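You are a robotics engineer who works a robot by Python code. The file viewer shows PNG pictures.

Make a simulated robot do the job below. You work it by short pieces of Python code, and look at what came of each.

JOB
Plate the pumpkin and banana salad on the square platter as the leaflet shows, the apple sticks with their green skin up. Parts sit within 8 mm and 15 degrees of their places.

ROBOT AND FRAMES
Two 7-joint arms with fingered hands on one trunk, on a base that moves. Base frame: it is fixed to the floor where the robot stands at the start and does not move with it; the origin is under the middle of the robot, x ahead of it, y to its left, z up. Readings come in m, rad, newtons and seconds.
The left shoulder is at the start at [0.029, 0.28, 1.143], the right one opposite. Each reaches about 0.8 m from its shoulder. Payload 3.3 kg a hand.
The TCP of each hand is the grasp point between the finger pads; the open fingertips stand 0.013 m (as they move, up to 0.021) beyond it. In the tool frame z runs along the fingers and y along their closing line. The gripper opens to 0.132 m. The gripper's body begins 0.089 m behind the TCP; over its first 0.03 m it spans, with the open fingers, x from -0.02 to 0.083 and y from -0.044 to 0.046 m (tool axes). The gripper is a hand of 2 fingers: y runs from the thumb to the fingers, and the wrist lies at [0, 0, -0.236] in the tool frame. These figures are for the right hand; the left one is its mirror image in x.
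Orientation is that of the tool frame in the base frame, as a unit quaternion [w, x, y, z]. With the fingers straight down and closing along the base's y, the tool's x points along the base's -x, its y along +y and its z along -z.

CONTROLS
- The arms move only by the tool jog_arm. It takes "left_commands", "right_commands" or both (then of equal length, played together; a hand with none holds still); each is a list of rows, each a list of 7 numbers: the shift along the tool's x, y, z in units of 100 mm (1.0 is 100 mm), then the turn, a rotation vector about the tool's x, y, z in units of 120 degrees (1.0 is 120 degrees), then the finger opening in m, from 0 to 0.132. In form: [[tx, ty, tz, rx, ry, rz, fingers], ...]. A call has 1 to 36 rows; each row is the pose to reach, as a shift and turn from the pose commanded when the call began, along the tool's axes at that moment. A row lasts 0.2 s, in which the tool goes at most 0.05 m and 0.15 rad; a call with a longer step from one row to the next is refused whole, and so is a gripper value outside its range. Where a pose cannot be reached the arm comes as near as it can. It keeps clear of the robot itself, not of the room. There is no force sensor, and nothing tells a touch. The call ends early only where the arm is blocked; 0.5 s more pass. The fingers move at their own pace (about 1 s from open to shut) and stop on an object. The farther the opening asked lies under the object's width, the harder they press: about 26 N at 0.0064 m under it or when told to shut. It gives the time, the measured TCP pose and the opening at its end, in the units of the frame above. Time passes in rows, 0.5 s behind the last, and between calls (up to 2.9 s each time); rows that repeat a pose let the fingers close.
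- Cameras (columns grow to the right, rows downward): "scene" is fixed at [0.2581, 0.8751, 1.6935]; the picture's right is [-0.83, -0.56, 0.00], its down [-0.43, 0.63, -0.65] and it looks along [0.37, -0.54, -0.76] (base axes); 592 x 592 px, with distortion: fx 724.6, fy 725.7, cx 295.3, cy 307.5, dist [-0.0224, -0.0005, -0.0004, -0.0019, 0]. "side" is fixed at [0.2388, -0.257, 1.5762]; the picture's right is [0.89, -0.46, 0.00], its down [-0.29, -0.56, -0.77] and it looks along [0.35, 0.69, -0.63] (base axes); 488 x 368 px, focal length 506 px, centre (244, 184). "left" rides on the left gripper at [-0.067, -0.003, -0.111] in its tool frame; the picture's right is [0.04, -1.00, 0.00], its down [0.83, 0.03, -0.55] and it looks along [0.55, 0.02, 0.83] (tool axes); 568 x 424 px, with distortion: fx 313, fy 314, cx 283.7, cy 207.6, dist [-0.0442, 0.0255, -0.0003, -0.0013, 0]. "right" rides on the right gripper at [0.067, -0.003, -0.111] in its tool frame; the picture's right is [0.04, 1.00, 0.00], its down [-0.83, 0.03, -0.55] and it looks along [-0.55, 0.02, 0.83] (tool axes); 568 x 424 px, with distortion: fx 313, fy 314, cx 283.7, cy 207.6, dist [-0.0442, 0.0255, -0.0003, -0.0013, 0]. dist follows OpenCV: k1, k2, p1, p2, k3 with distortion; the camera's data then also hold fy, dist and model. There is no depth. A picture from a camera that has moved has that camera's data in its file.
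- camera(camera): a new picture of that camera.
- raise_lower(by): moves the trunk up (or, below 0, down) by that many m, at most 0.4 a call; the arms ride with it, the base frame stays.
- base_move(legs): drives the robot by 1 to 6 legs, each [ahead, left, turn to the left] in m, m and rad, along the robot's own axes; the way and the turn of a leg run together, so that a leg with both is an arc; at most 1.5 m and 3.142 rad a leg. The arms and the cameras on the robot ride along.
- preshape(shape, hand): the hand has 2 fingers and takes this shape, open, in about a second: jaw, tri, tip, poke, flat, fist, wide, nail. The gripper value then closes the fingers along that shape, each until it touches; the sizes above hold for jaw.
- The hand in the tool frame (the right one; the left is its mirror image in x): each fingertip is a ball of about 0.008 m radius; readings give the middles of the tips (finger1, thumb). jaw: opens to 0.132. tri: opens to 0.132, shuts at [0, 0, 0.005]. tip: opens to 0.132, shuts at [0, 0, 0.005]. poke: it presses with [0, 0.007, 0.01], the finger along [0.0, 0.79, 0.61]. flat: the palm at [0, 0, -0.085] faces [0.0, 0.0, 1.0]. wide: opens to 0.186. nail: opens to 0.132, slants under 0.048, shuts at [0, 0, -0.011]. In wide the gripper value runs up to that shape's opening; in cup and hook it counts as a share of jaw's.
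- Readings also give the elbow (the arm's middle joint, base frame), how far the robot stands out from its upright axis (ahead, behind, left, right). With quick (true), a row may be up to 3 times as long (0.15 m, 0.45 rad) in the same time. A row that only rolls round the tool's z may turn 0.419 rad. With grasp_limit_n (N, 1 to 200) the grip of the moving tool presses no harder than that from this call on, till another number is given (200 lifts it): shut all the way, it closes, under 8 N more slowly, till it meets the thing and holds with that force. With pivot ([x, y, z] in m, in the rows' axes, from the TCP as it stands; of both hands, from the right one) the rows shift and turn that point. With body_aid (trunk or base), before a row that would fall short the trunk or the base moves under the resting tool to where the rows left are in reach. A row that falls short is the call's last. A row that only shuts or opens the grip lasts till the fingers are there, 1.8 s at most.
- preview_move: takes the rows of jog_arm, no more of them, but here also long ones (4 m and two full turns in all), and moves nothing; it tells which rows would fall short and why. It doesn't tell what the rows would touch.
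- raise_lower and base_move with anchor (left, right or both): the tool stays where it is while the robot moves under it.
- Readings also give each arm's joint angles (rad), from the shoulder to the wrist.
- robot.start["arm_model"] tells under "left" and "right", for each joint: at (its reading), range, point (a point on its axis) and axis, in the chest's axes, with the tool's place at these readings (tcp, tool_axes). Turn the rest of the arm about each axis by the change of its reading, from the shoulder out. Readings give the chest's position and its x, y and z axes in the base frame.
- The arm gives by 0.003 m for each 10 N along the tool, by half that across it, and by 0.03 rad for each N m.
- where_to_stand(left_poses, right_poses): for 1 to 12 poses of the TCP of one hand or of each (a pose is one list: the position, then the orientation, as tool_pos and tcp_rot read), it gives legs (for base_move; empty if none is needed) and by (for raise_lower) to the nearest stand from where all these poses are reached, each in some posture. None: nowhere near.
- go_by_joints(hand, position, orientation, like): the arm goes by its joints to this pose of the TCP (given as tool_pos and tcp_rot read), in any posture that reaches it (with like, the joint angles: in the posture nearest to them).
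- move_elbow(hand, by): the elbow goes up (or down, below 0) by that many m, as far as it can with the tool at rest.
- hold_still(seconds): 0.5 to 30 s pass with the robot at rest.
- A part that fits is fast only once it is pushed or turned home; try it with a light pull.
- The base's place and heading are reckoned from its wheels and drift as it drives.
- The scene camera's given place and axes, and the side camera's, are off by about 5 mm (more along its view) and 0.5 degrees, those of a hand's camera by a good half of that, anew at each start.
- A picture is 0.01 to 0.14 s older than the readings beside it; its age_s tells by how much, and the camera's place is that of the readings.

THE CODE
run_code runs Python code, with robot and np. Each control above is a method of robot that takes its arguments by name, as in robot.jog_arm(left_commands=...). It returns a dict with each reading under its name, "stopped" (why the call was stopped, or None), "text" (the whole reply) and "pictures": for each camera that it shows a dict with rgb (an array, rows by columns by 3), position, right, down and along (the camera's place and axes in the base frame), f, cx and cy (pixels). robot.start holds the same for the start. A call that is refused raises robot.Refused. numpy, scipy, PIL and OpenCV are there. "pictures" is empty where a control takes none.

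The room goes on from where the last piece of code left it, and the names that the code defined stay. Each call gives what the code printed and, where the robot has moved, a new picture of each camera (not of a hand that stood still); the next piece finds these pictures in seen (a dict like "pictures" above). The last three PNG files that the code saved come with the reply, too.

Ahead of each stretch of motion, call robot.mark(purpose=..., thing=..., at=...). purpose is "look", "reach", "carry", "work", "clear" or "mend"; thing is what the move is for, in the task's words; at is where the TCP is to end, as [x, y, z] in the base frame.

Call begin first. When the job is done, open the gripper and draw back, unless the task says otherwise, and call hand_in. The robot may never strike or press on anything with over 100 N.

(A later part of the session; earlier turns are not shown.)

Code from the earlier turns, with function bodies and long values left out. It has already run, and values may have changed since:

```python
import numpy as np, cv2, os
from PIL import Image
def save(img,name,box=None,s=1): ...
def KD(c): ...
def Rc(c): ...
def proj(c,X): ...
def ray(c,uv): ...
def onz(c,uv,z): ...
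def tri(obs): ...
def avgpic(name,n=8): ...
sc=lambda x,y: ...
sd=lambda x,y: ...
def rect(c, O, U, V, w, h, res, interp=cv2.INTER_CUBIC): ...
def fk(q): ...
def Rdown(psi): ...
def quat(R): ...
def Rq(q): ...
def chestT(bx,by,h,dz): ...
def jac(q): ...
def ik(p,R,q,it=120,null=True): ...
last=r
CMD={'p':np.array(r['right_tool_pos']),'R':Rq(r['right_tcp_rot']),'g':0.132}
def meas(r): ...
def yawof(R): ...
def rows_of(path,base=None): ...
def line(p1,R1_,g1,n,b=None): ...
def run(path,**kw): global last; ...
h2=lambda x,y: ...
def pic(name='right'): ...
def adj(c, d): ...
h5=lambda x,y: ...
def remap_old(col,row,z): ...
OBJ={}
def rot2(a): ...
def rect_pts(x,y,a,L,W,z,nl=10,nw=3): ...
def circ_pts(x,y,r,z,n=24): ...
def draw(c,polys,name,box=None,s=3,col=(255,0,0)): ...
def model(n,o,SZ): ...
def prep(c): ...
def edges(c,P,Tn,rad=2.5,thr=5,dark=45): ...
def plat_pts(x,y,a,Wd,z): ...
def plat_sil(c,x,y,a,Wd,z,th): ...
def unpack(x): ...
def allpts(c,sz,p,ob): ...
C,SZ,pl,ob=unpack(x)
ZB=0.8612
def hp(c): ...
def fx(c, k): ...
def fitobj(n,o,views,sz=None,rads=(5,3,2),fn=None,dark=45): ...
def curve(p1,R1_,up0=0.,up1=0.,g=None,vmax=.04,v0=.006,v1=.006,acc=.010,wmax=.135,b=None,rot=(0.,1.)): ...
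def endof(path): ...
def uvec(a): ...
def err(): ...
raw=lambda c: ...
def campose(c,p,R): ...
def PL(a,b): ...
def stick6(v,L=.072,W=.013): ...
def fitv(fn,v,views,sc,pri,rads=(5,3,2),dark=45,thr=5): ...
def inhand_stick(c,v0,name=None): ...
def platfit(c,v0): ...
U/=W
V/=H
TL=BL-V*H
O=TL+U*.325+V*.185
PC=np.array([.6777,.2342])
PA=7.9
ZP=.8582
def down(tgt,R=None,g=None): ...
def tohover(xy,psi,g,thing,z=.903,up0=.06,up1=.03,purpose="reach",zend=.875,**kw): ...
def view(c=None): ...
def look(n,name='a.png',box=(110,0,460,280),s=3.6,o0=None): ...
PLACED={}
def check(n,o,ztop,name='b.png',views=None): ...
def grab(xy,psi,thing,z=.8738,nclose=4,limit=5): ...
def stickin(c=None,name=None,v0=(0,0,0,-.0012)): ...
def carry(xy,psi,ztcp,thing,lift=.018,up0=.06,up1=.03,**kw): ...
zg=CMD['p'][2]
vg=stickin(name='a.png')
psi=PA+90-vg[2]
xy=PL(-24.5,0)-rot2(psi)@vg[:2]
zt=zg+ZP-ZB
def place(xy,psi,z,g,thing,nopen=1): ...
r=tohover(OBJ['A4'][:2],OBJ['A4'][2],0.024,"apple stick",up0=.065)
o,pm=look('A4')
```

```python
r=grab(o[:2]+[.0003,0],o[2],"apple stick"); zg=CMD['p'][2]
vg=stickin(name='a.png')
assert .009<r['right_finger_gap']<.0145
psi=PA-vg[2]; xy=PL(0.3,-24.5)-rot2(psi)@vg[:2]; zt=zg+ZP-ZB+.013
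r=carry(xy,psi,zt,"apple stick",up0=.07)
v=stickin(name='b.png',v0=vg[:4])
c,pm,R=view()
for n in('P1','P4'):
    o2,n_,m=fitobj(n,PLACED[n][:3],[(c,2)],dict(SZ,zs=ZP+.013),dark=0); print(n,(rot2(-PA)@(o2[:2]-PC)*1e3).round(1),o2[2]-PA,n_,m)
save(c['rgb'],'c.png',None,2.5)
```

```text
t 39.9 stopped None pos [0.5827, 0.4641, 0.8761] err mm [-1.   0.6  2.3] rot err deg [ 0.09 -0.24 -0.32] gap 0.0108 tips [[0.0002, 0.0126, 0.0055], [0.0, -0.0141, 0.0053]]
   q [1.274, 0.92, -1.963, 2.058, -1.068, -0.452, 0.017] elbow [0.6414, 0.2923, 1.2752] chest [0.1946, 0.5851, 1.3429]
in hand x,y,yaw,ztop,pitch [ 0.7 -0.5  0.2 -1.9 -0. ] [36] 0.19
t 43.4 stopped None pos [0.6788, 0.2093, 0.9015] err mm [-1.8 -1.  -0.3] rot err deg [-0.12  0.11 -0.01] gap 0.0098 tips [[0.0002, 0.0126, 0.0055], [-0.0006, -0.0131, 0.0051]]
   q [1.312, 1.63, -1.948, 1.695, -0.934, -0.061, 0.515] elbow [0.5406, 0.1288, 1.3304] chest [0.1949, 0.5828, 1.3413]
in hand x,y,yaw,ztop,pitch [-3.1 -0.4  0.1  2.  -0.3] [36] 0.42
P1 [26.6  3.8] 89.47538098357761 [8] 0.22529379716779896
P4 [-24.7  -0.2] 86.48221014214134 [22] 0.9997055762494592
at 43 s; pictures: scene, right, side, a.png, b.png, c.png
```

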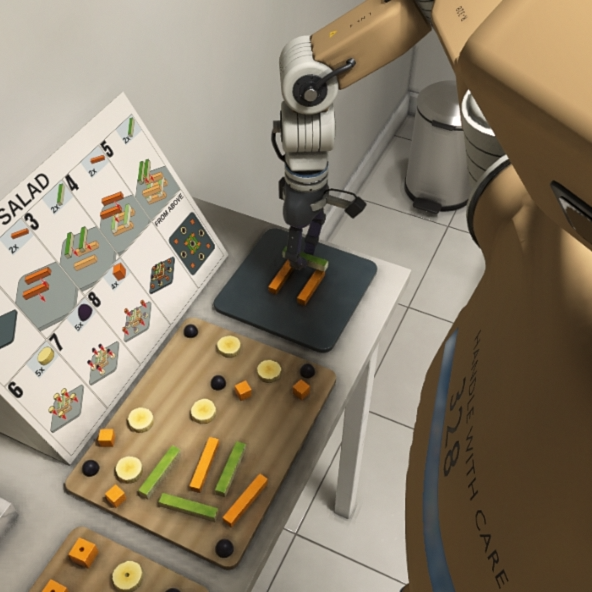

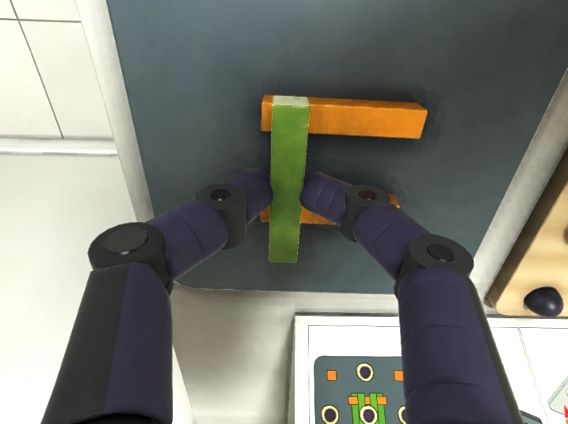

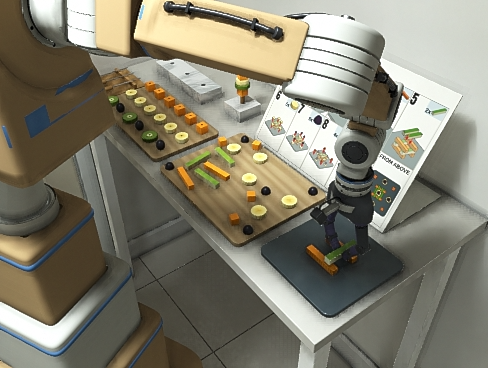

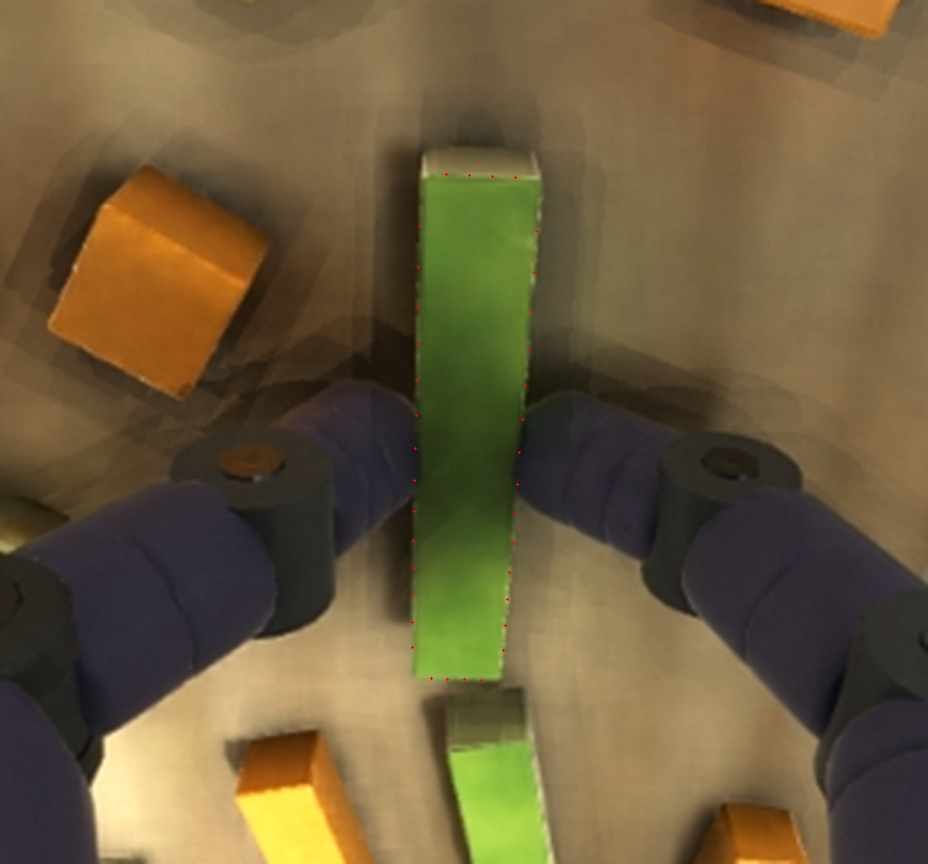

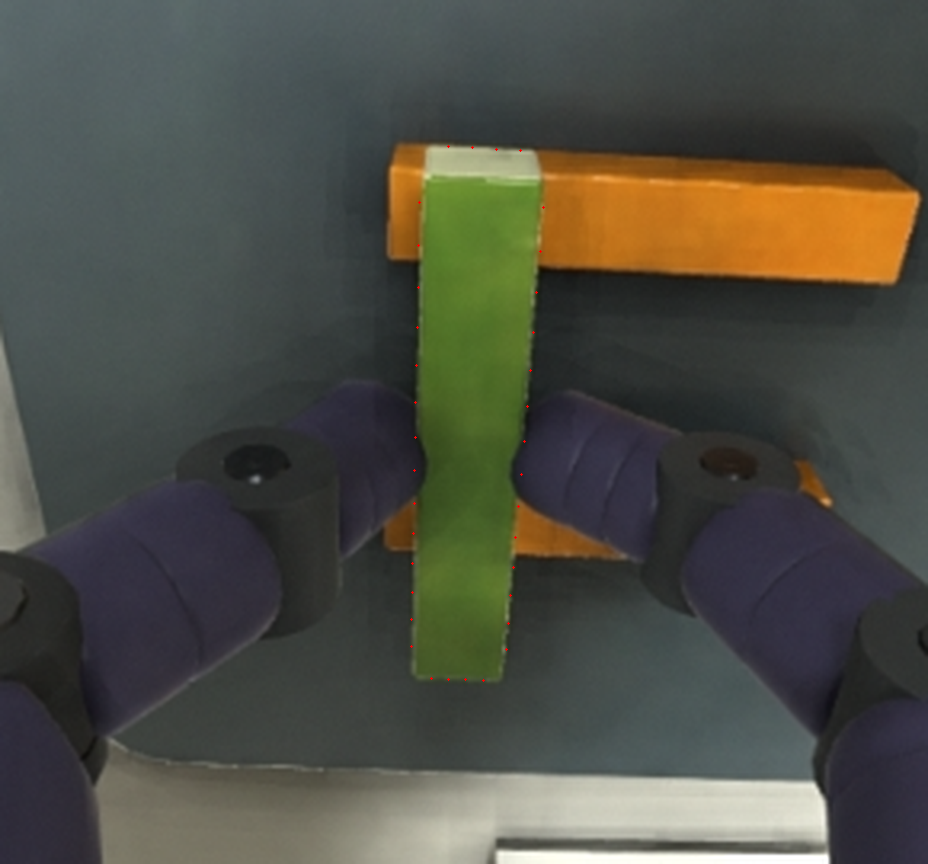

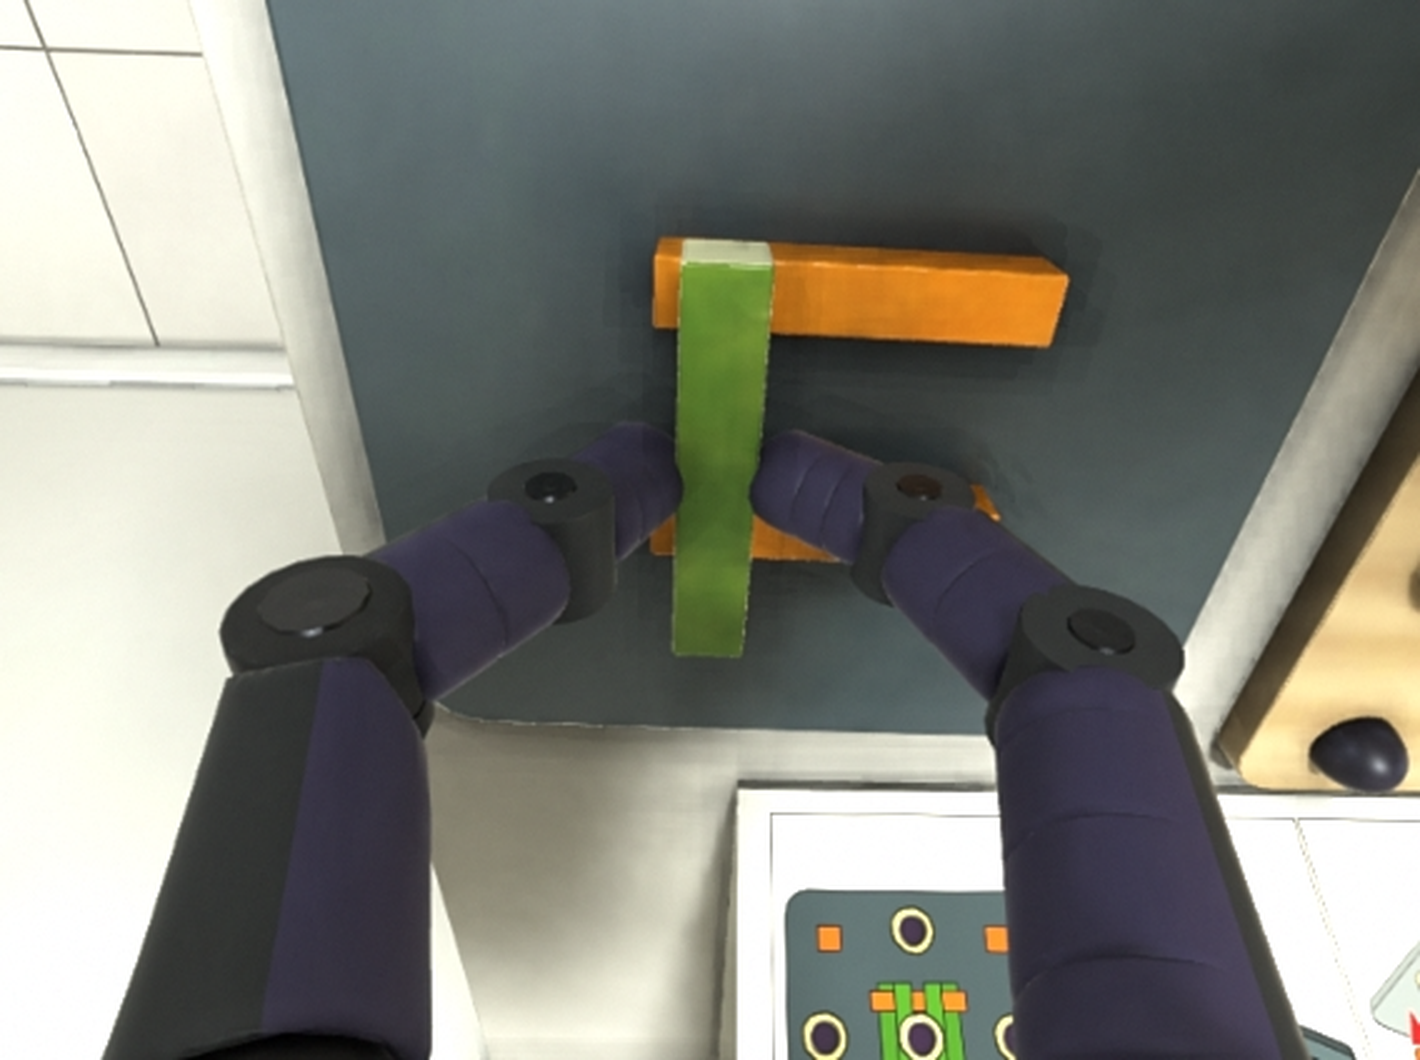

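```python
Rleaf=c
c1,c2=place(xy+[.0005,.0005],psi,zt+.0005,0.024,"apple stick")
Rleaf2=view(c2)[0]
Image.fromarray(np.hstack([rect(cc,O,U,V,.09,.095,.00012) for cc in (Rleaf,Rleaf2)])).save('d.png')
ga=OBJ['A1'][:2]-uvec(OBJ['A1'][2])*.005
r=tohover(ga,OBJ['A1'][2],0.024,"apple stick",up0=.06)
o,pm=look('A1')
check('A4',[*PL(0,-24.5),PA],ZP+.026,views='D')
os.remove('c.png')
```

```text
t 44.5 stopped None pos [0.6797, 0.2105, 0.8859] err mm [-1.4 -0.3  1.6] rot err deg [-0.12  0.11 -0.01] gap 0.011 tips [[0.0003, 0.012, 0.004], [-0.0006, -0.0131, 0.0051]]
   q [1.272, 1.588, -1.983, 1.655, -0.857, -0.052, 0.518] elbow [0.5466, 0.1349, 1.3249] chest [0.1929, 0.5834, 1.3403]
t 45.5 stopped None pos [0.6786, 0.2115, 0.8845] err mm [-2.5  0.7  0.2] rot err deg [-0.12  0.11 -0.01] gap 0.0248 tips [[-0.0002, 0.0199, 0.0052], [0.0005, -0.0203, 0.0055]]
   q [1.269, 1.587, -1.986, 1.655, -0.852, -0.054, 0.52] elbow [0.547, 0.1338, 1.3274] chest [0.1948, 0.5818, 1.3417]
t 49.1 stopped None pos [0.6358, 0.5973, 0.9036] err mm [-0.5  1.1  0.6] rot err deg [ 0.15  0.17 -0.27] gap 0.0237 tips [[-0.0002, 0.0194, 0.0063], [0.0005, -0.0203, 0.0055]]
   q [1.424, 0.517, -1.925, 1.621, -1.145, -0.154, 0.042] elbow [0.6527, 0.4124, 1.2961] chest [0.1943, 0.584, 1.3444]
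A1 seen [636.5 601.2  95.5] map [635.8 601.2  95.4] [25] 0.15378637380843363 rel. to tcp (fwd,left) [ 4.3 -0.9]
A4 on platter (a,b mm, yaw) [  0.7 -22.5] 0.4 [25] 0.08077460857698174
at 49 s; pictures: scene, right, side, d.png, a.png, b.png
```

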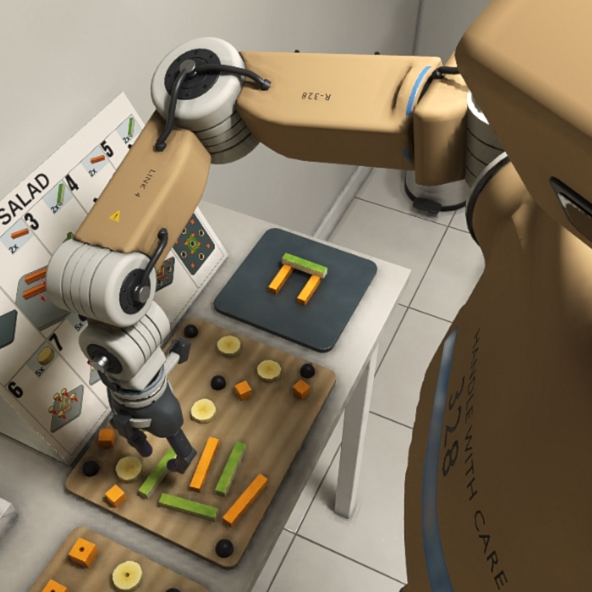

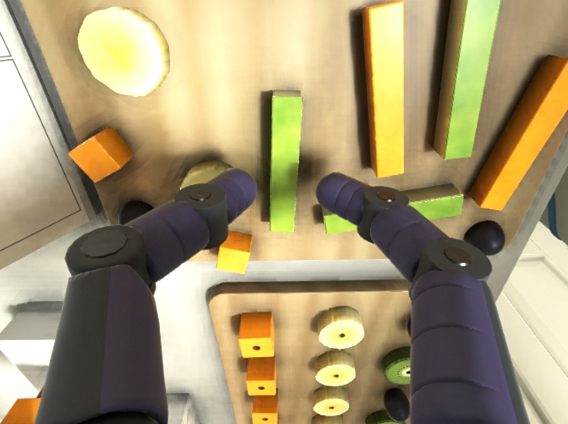

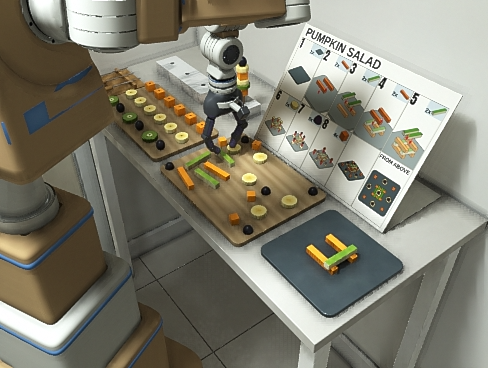

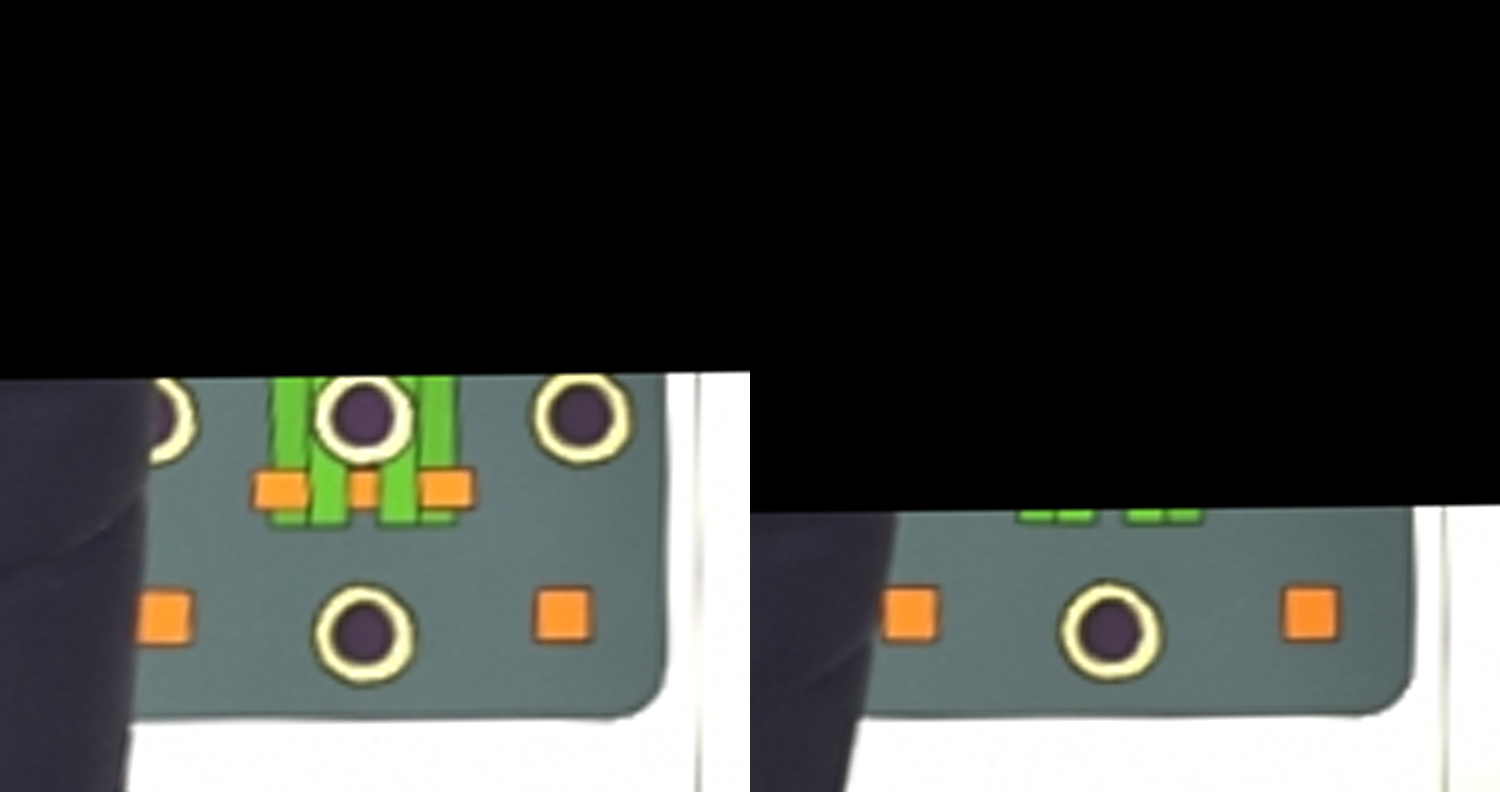

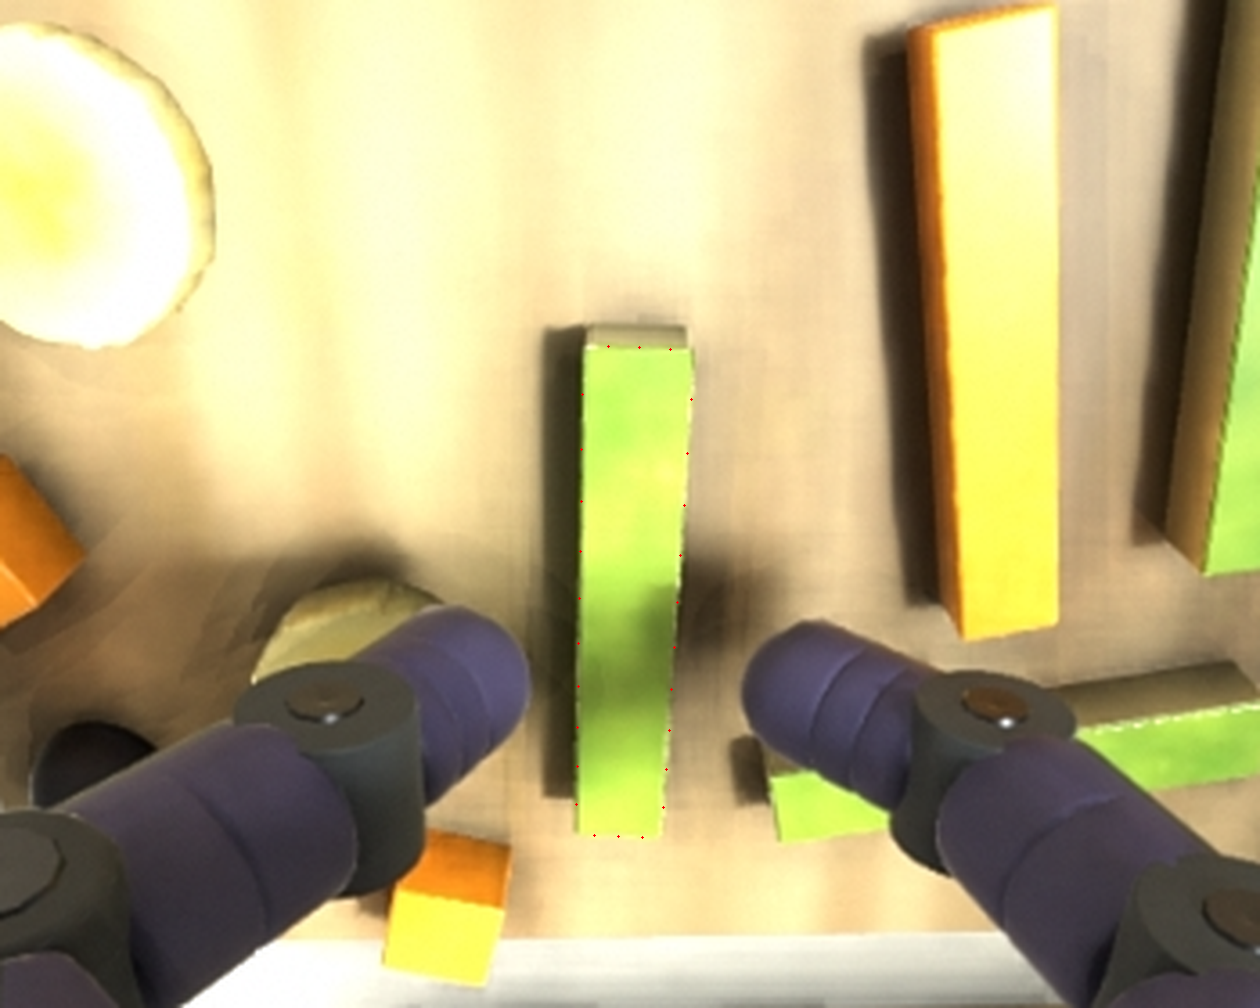

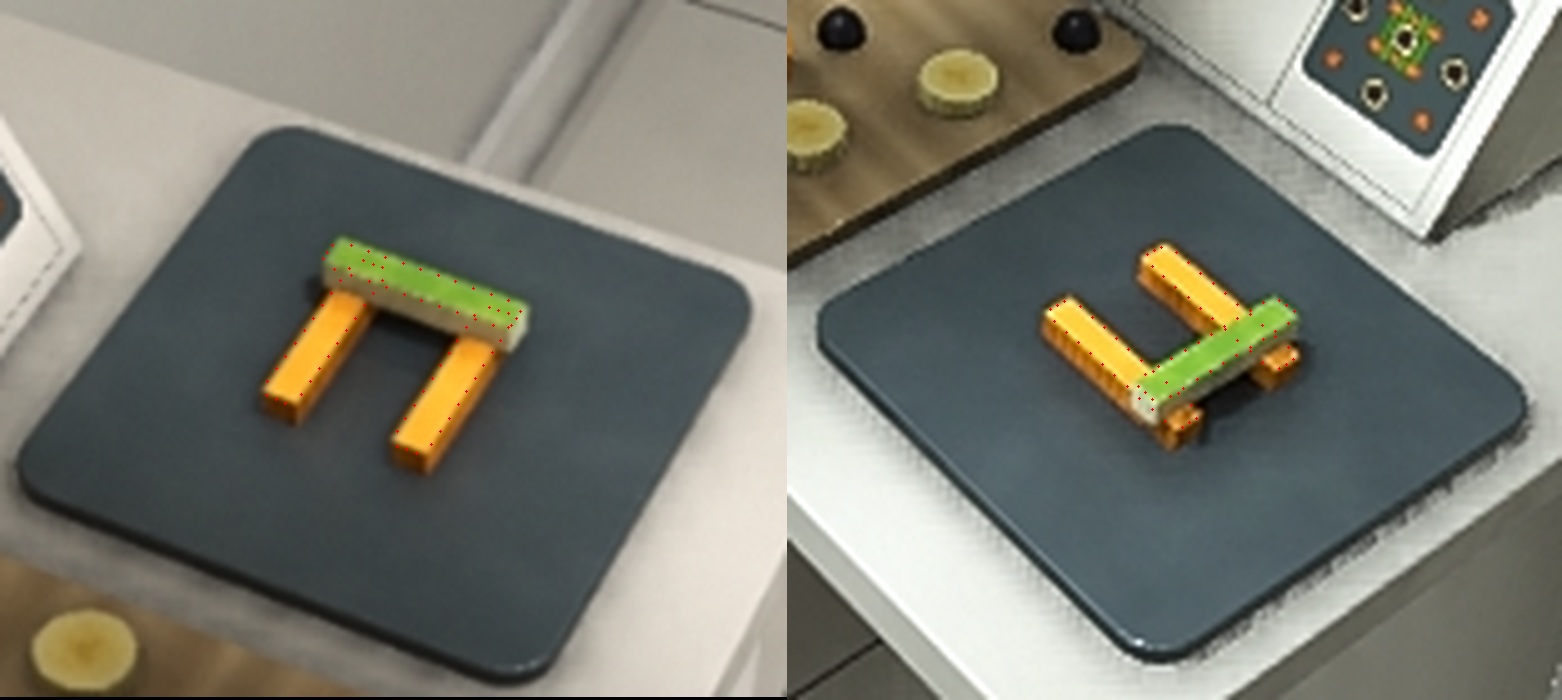

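```python
r=grab(o[:2]-uvec(o[2])*.005+[.0003,0],o[2],"apple stick",z=.8735); zg=CMD['p'][2]
vg=stickin(name='a.png',v0=(.005,0,0,-.0012))
assert .009<r['right_finger_gap']<.0145
psi=PA-vg[2]; xy=PL(0.3,24.3)-rot2(psi)@vg[:2]; zt=zg+ZP-ZB+.013
r=carry(xy,psi,zt,"apple stick",up0=.07)
v=stickin(name='b.png',v0=vg[:4])
Rleaf3=view()[0]
Image.fromarray(rect(Rleaf3,TL+U*.25+V*.185,U,V,.165,.095,.00012)).save('d.png')
```

```text
t 51.6 stopped None pos [0.6376, 0.5974, 0.8751] err mm [0.3 1.2 1.6] rot err deg [ 0.33 -0.15 -0.36] gap 0.0124 tips [[-0.0008, 0.0117, 0.0042], [0.0006, -0.0133, 0.0038]]
   q [1.36, 0.492, -1.944, 1.536, -1.084, -0.178, -0.014] elbow [0.6439, 0.4166, 1.2797] chest [0.1942, 0.5842, 1.3444]
in hand x,y,yaw,ztop,pitch [ 4.2 -0.2  0.2 -1.8 -0. ] [36] 0.17
t 55.3 stopped None pos [0.6692, 0.2567, 0.9005] err mm [-1.2 -1.3 -1. ] rot err deg [-0.02  0.23 -0.03] gap 0.0102 tips [[0.0001, 0.0124, 0.0054], [0.0006, -0.0133, 0.0038]]
   q [1.285, 1.557, -1.908, 1.81, -0.96, -0.143, 0.682] elbow [0.5551, 0.1427, 1.3301] chest [0.1945, 0.5828, 1.344]
in hand x,y,yaw,ztop,pitch [-0.4 -0.   0.1  2.4 -0.1] [35] 0.26
at 55 s; pictures: scene, right, side, a.png, b.png, d.png
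```

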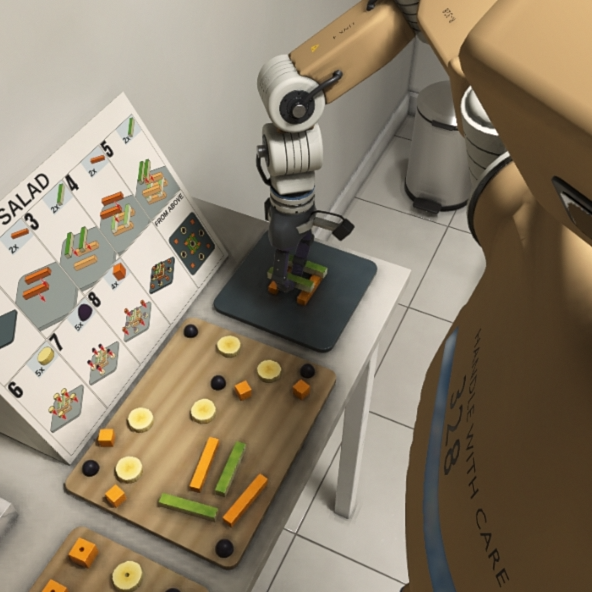

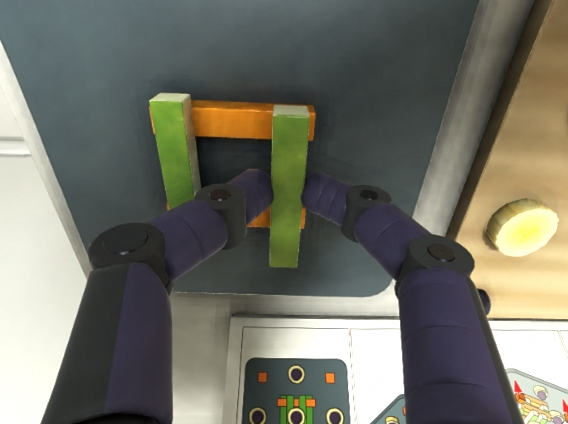

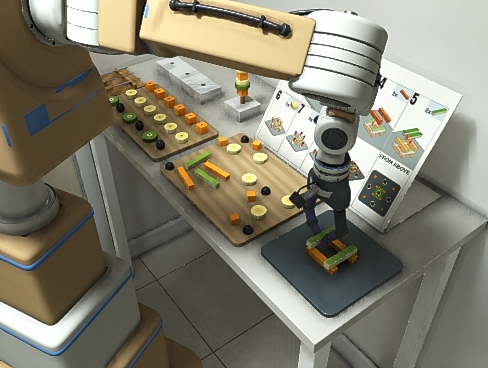

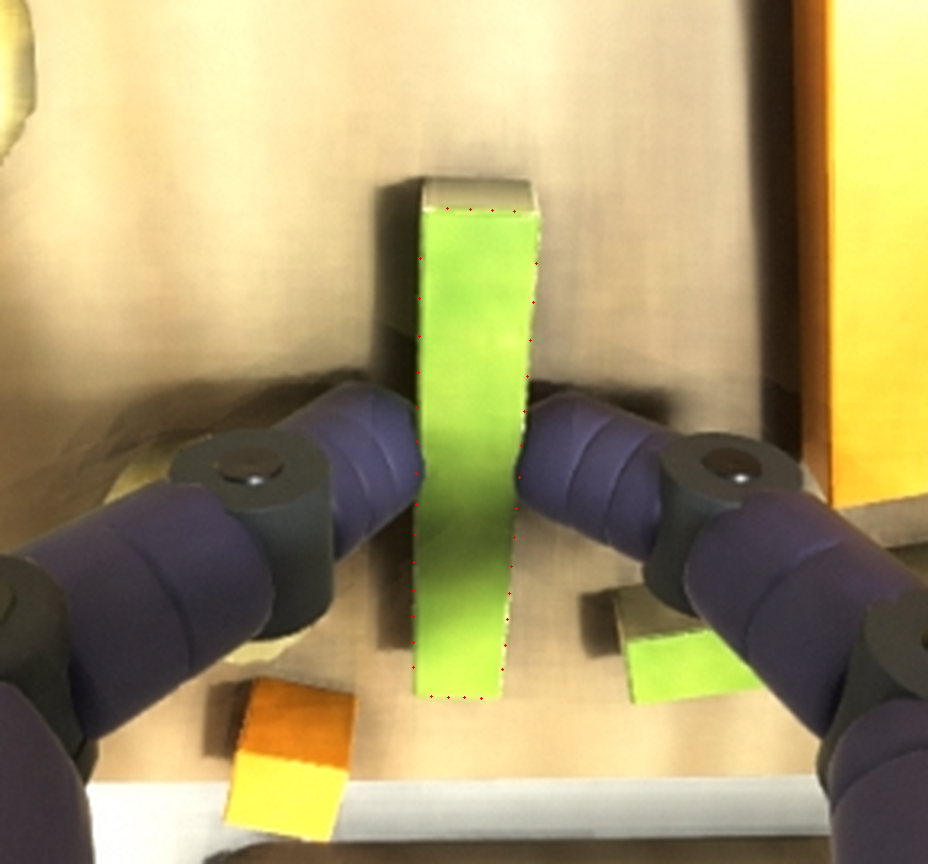

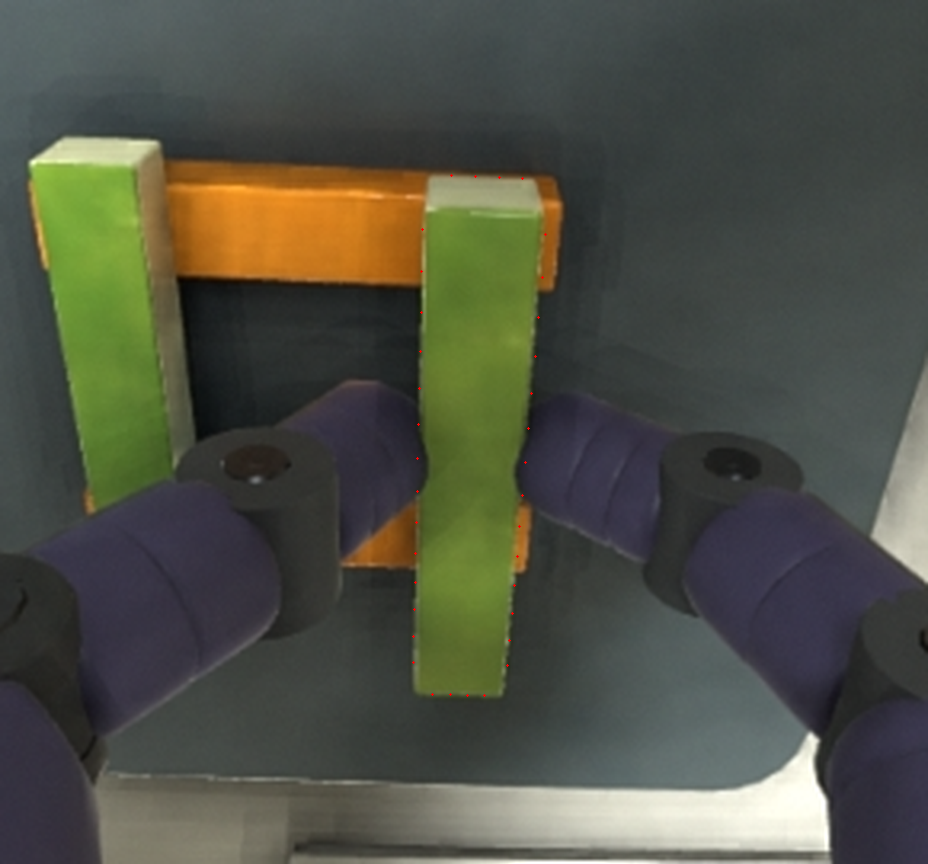

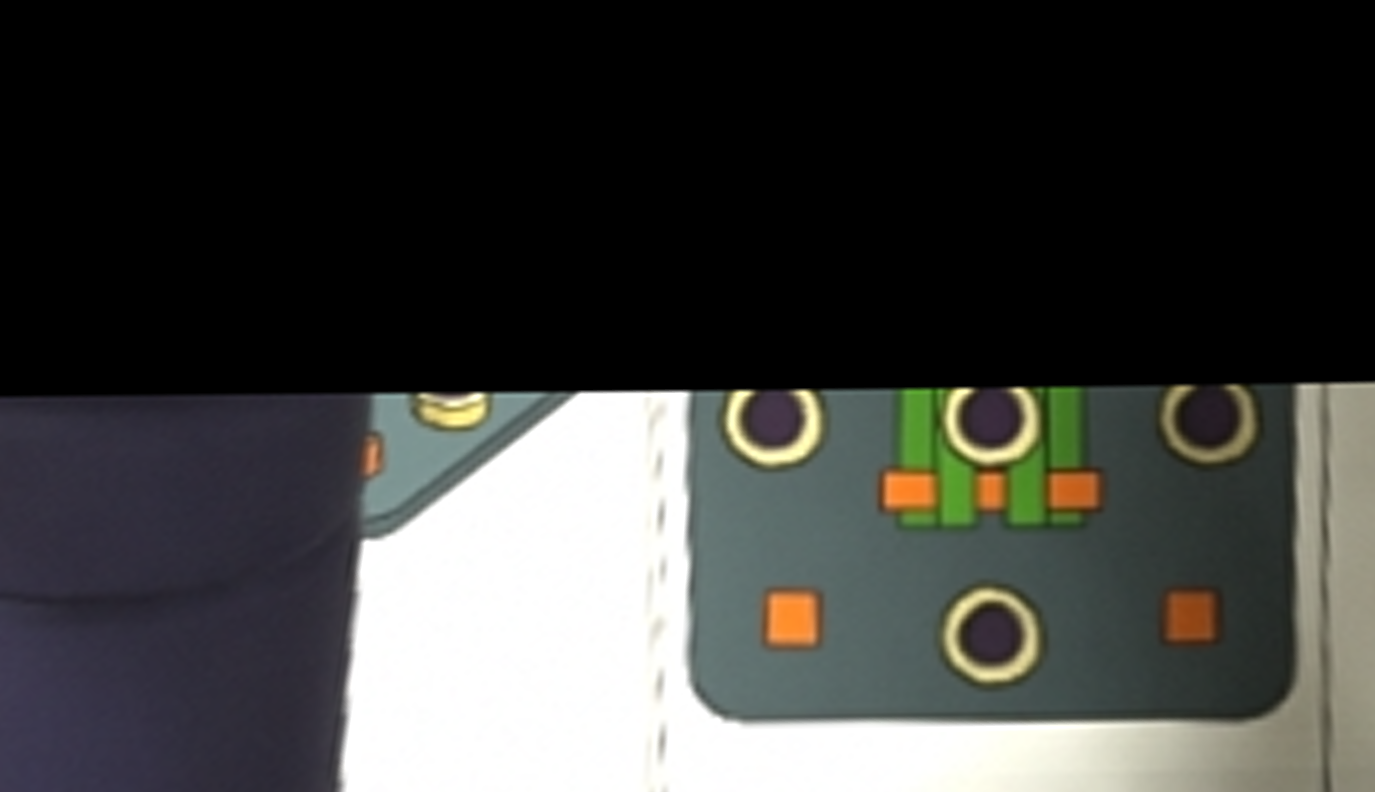

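```python
c1,c2=place(xy+[.0005,-.0005],psi,zt+.0007,0.024,"apple stick")
def nvec(a): return uvec(a+90)
ga=OBJ['P3'][:2]-uvec(OBJ['P3'][2])*.008+nvec(OBJ['P3'][2])*.0025
r=tohover(ga,OBJ['P3'][2],0.024,"pumpkin stick",up0=.06,z=.898,up1=.04)
oA,pm=look('A3'); o,pm=look('P3')
check('A1',[*PL(0,24.3),PA],ZP+.026,views='D')
```

```text
t 56.2 stopped None pos [0.6693, 0.2574, 0.8865] err mm [-1.6 -0.1  2.3] rot err deg [-0.12  0.11 -0.03] gap 0.0105 tips [[0.0001, 0.0124, 0.0054], [0.0006, -0.0133, 0.0038]]
   q [1.241, 1.522, -1.934, 1.77, -0.89, -0.143, 0.674] elbow [0.5621, 0.1479, 1.3228] chest [0.1937, 0.5839, 1.3445]
t 57.1 stopped None pos [0.6691, 0.2572, 0.884] err mm [-1.8 -0.3 -0.2] rot err deg [-0.13  0.22 -0.03] gap 0.0252 tips [[-0.0002, 0.0204, 0.0045], [0.0001, -0.0215, 0.0046]]
   q [1.239, 1.518, -1.936, 1.768, -0.885, -0.143, 0.674] elbow [0.5635, 0.146, 1.3197] chest [0.1952, 0.5831, 1.3432]
t 60.5 stopped None pos [0.5223, 0.5647, 0.898] err mm [0.2 1.2 0. ] rot err deg [-0.24 -0.08 -0.41] gap 0.0252 tips [[-0.0002, 0.0204, 0.0045], [0.0009, -0.02, 0.0044]]
   q [1.374, 0.464, -1.986, 2.063, -1.203, -0.394, 0.637] elbow [0.6477, 0.4252, 1.2809] chest [0.1946, 0.5856, 1.3447]
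A3 seen [566.7 547.8 105.6] map [565.5 548.  106. ] [18] 0.16734848946713926 rel. to tcp (fwd,left) [-14.6 -45.1]
P3 seen [525.6 571.5  87.9] map [524.8 571.4  88.2] [23] 0.21943291494942546 rel. to tcp (fwd,left) [ 7.5 -3.1]
A1 on platter (a,b mm, yaw) [ 0.3 25.5] 0.1 [25] 0.06477958721196235
at 61 s; pictures: scene, right, side, c.png, a.png, b.png
```

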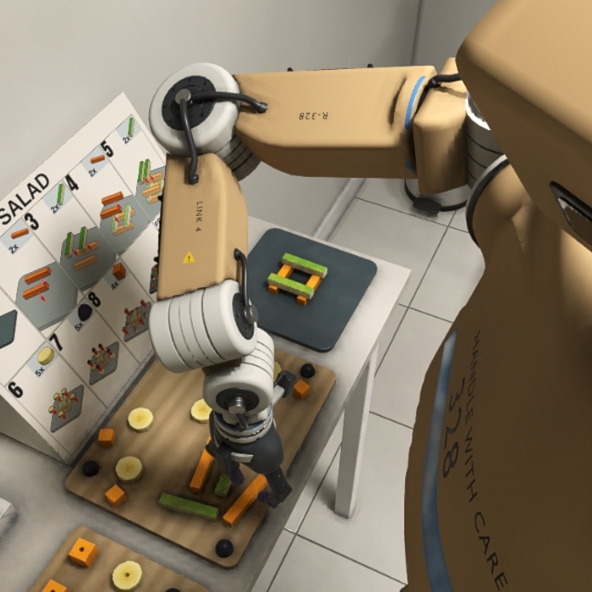

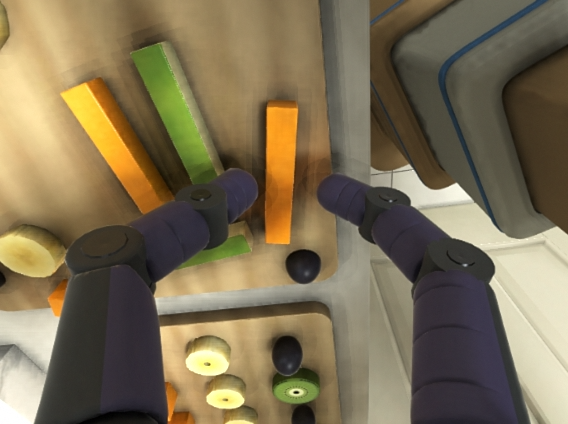

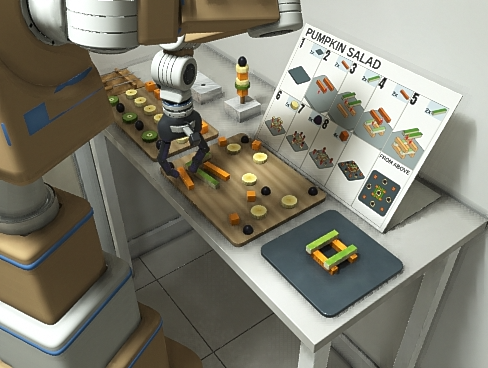

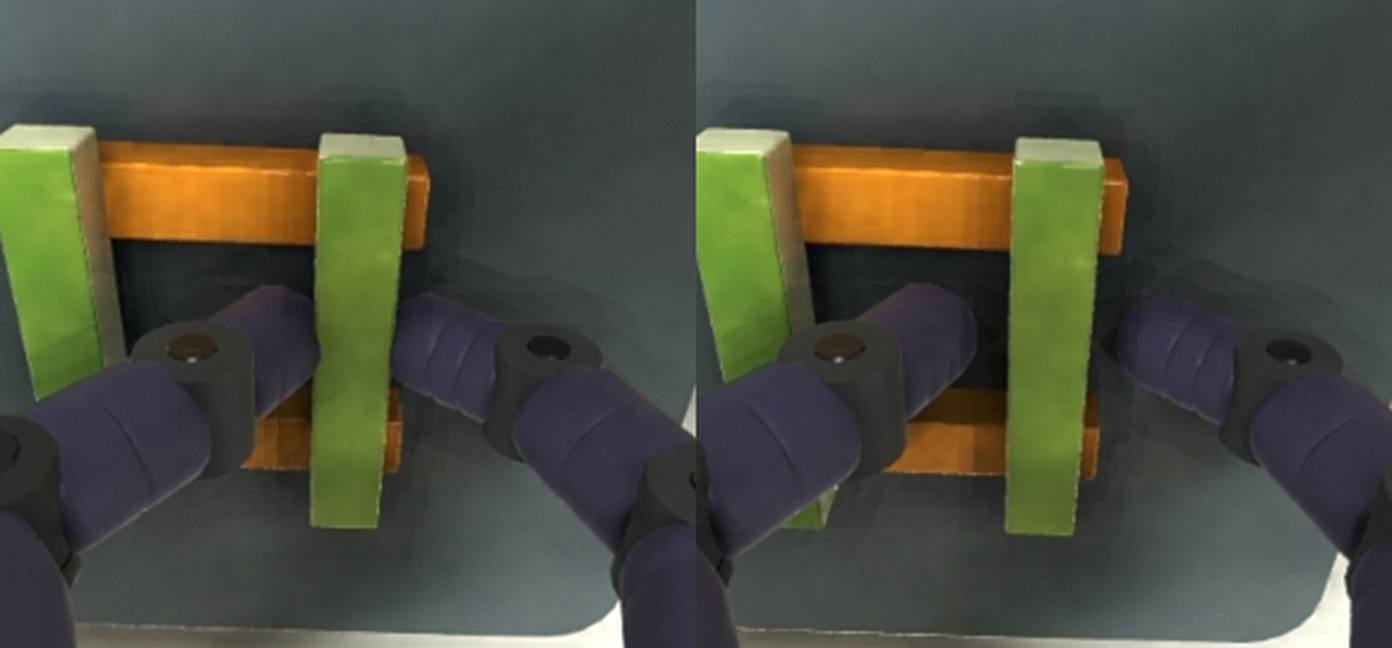

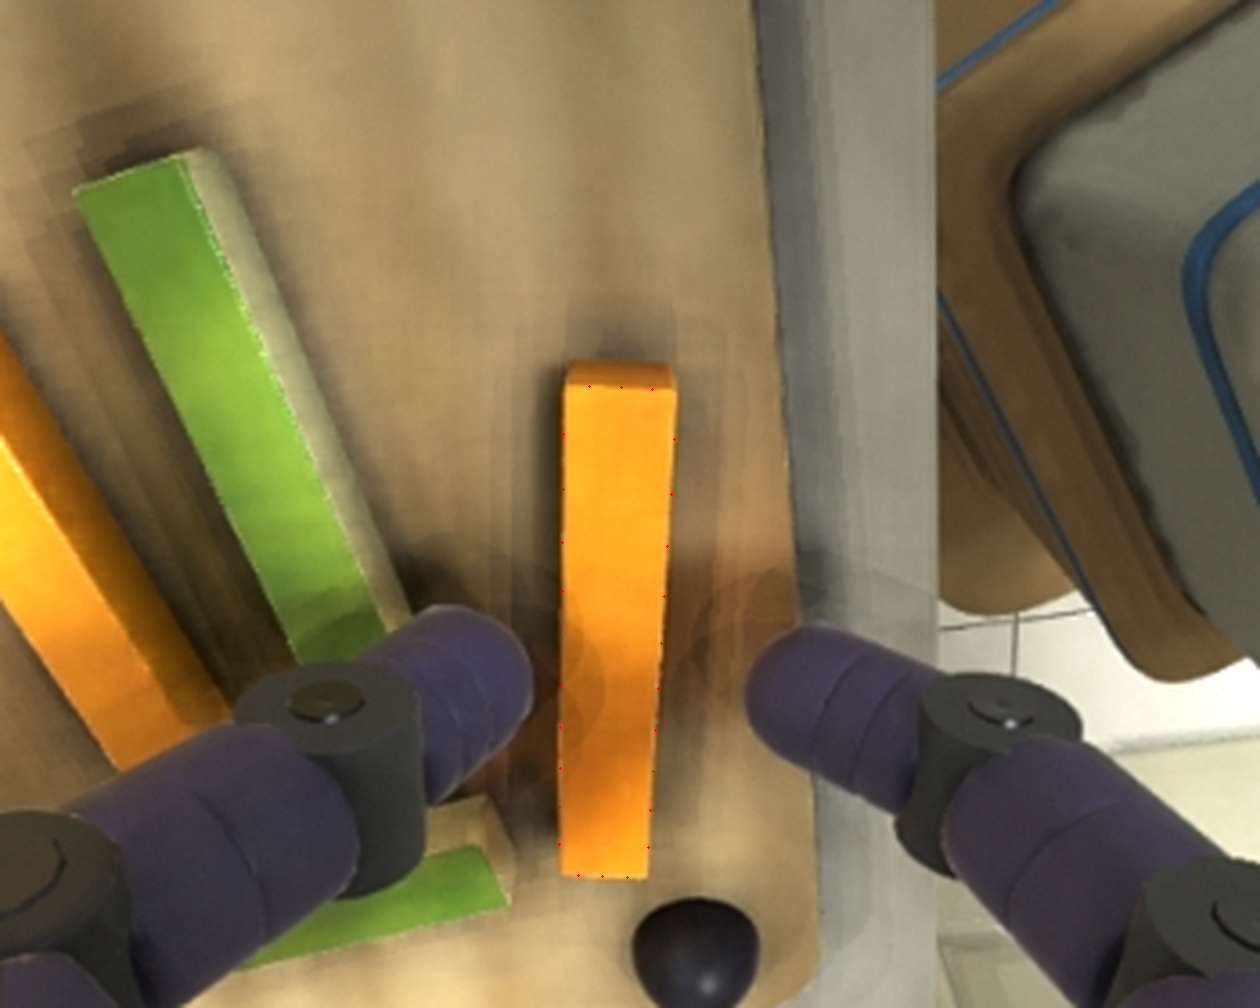

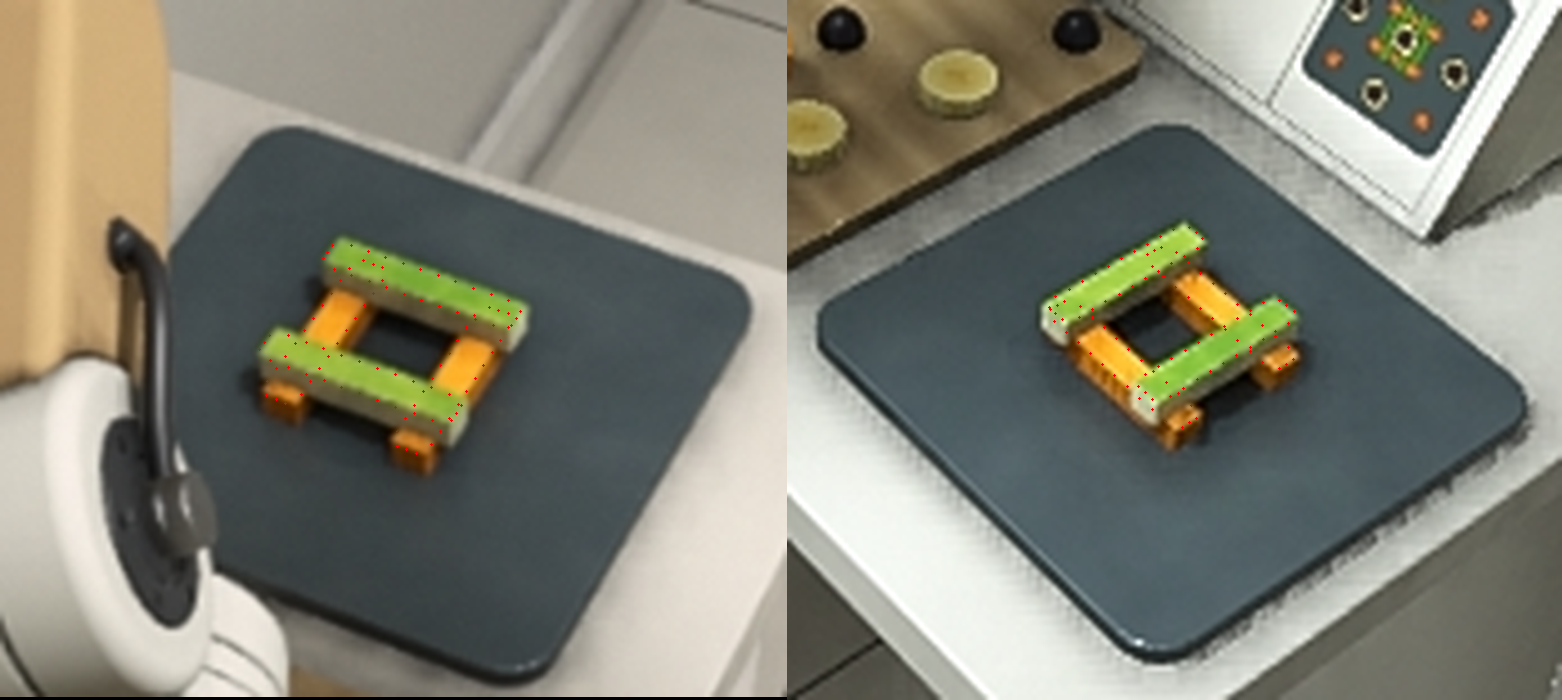

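```python
r=grab(CMD['p'][:2]+[.0008,0],o[2],"pumpkin stick",z=.8738); zg=CMD['p'][2]
vg=stickin(name='a.png',v0=(.0075,0,0,-.0015))
assert .009<r['right_finger_gap']<.0145
psi=PA+90-vg[2]; xy=PL(24.4,0)-rot2(psi)@vg[:2]; zt=zg+ZP-ZB+.026
r=carry(xy,psi,zt,"pumpkin stick",up0=.08,up1=.035)
v=stickin(name='b.png',v0=vg[:4])
```

```text
t 62.8 stopped None pos [0.5237, 0.565, 0.8755] err mm [0.8 1.5 1.7] rot err deg [-0.09 -0.24 -0.18] gap 0.009 tips [[0.0004, 0.0125, 0.0046], [-0.0003, -0.0121, 0.0056]]
   q [1.318, 0.461, -2.004, 1.991, -1.154, -0.435, 0.565] elbow [0.6425, 0.4253, 1.2669] chest [0.1942, 0.5856, 1.3447]
in hand x,y,yaw,ztop,pitch [ 7.2  0.5 -0.4 -1.7  0. ] [36] 0.19
Traceback (most recent call last):
  File "code33", line 4, in <module>
    assert .009<r['right_finger_gap']<.0145
           ^^^^^^^^^^^^^^^^^^^^^^^^^^^^^^^^
AssertionError
at 63 s; pictures: scene, right, side, a.png
```

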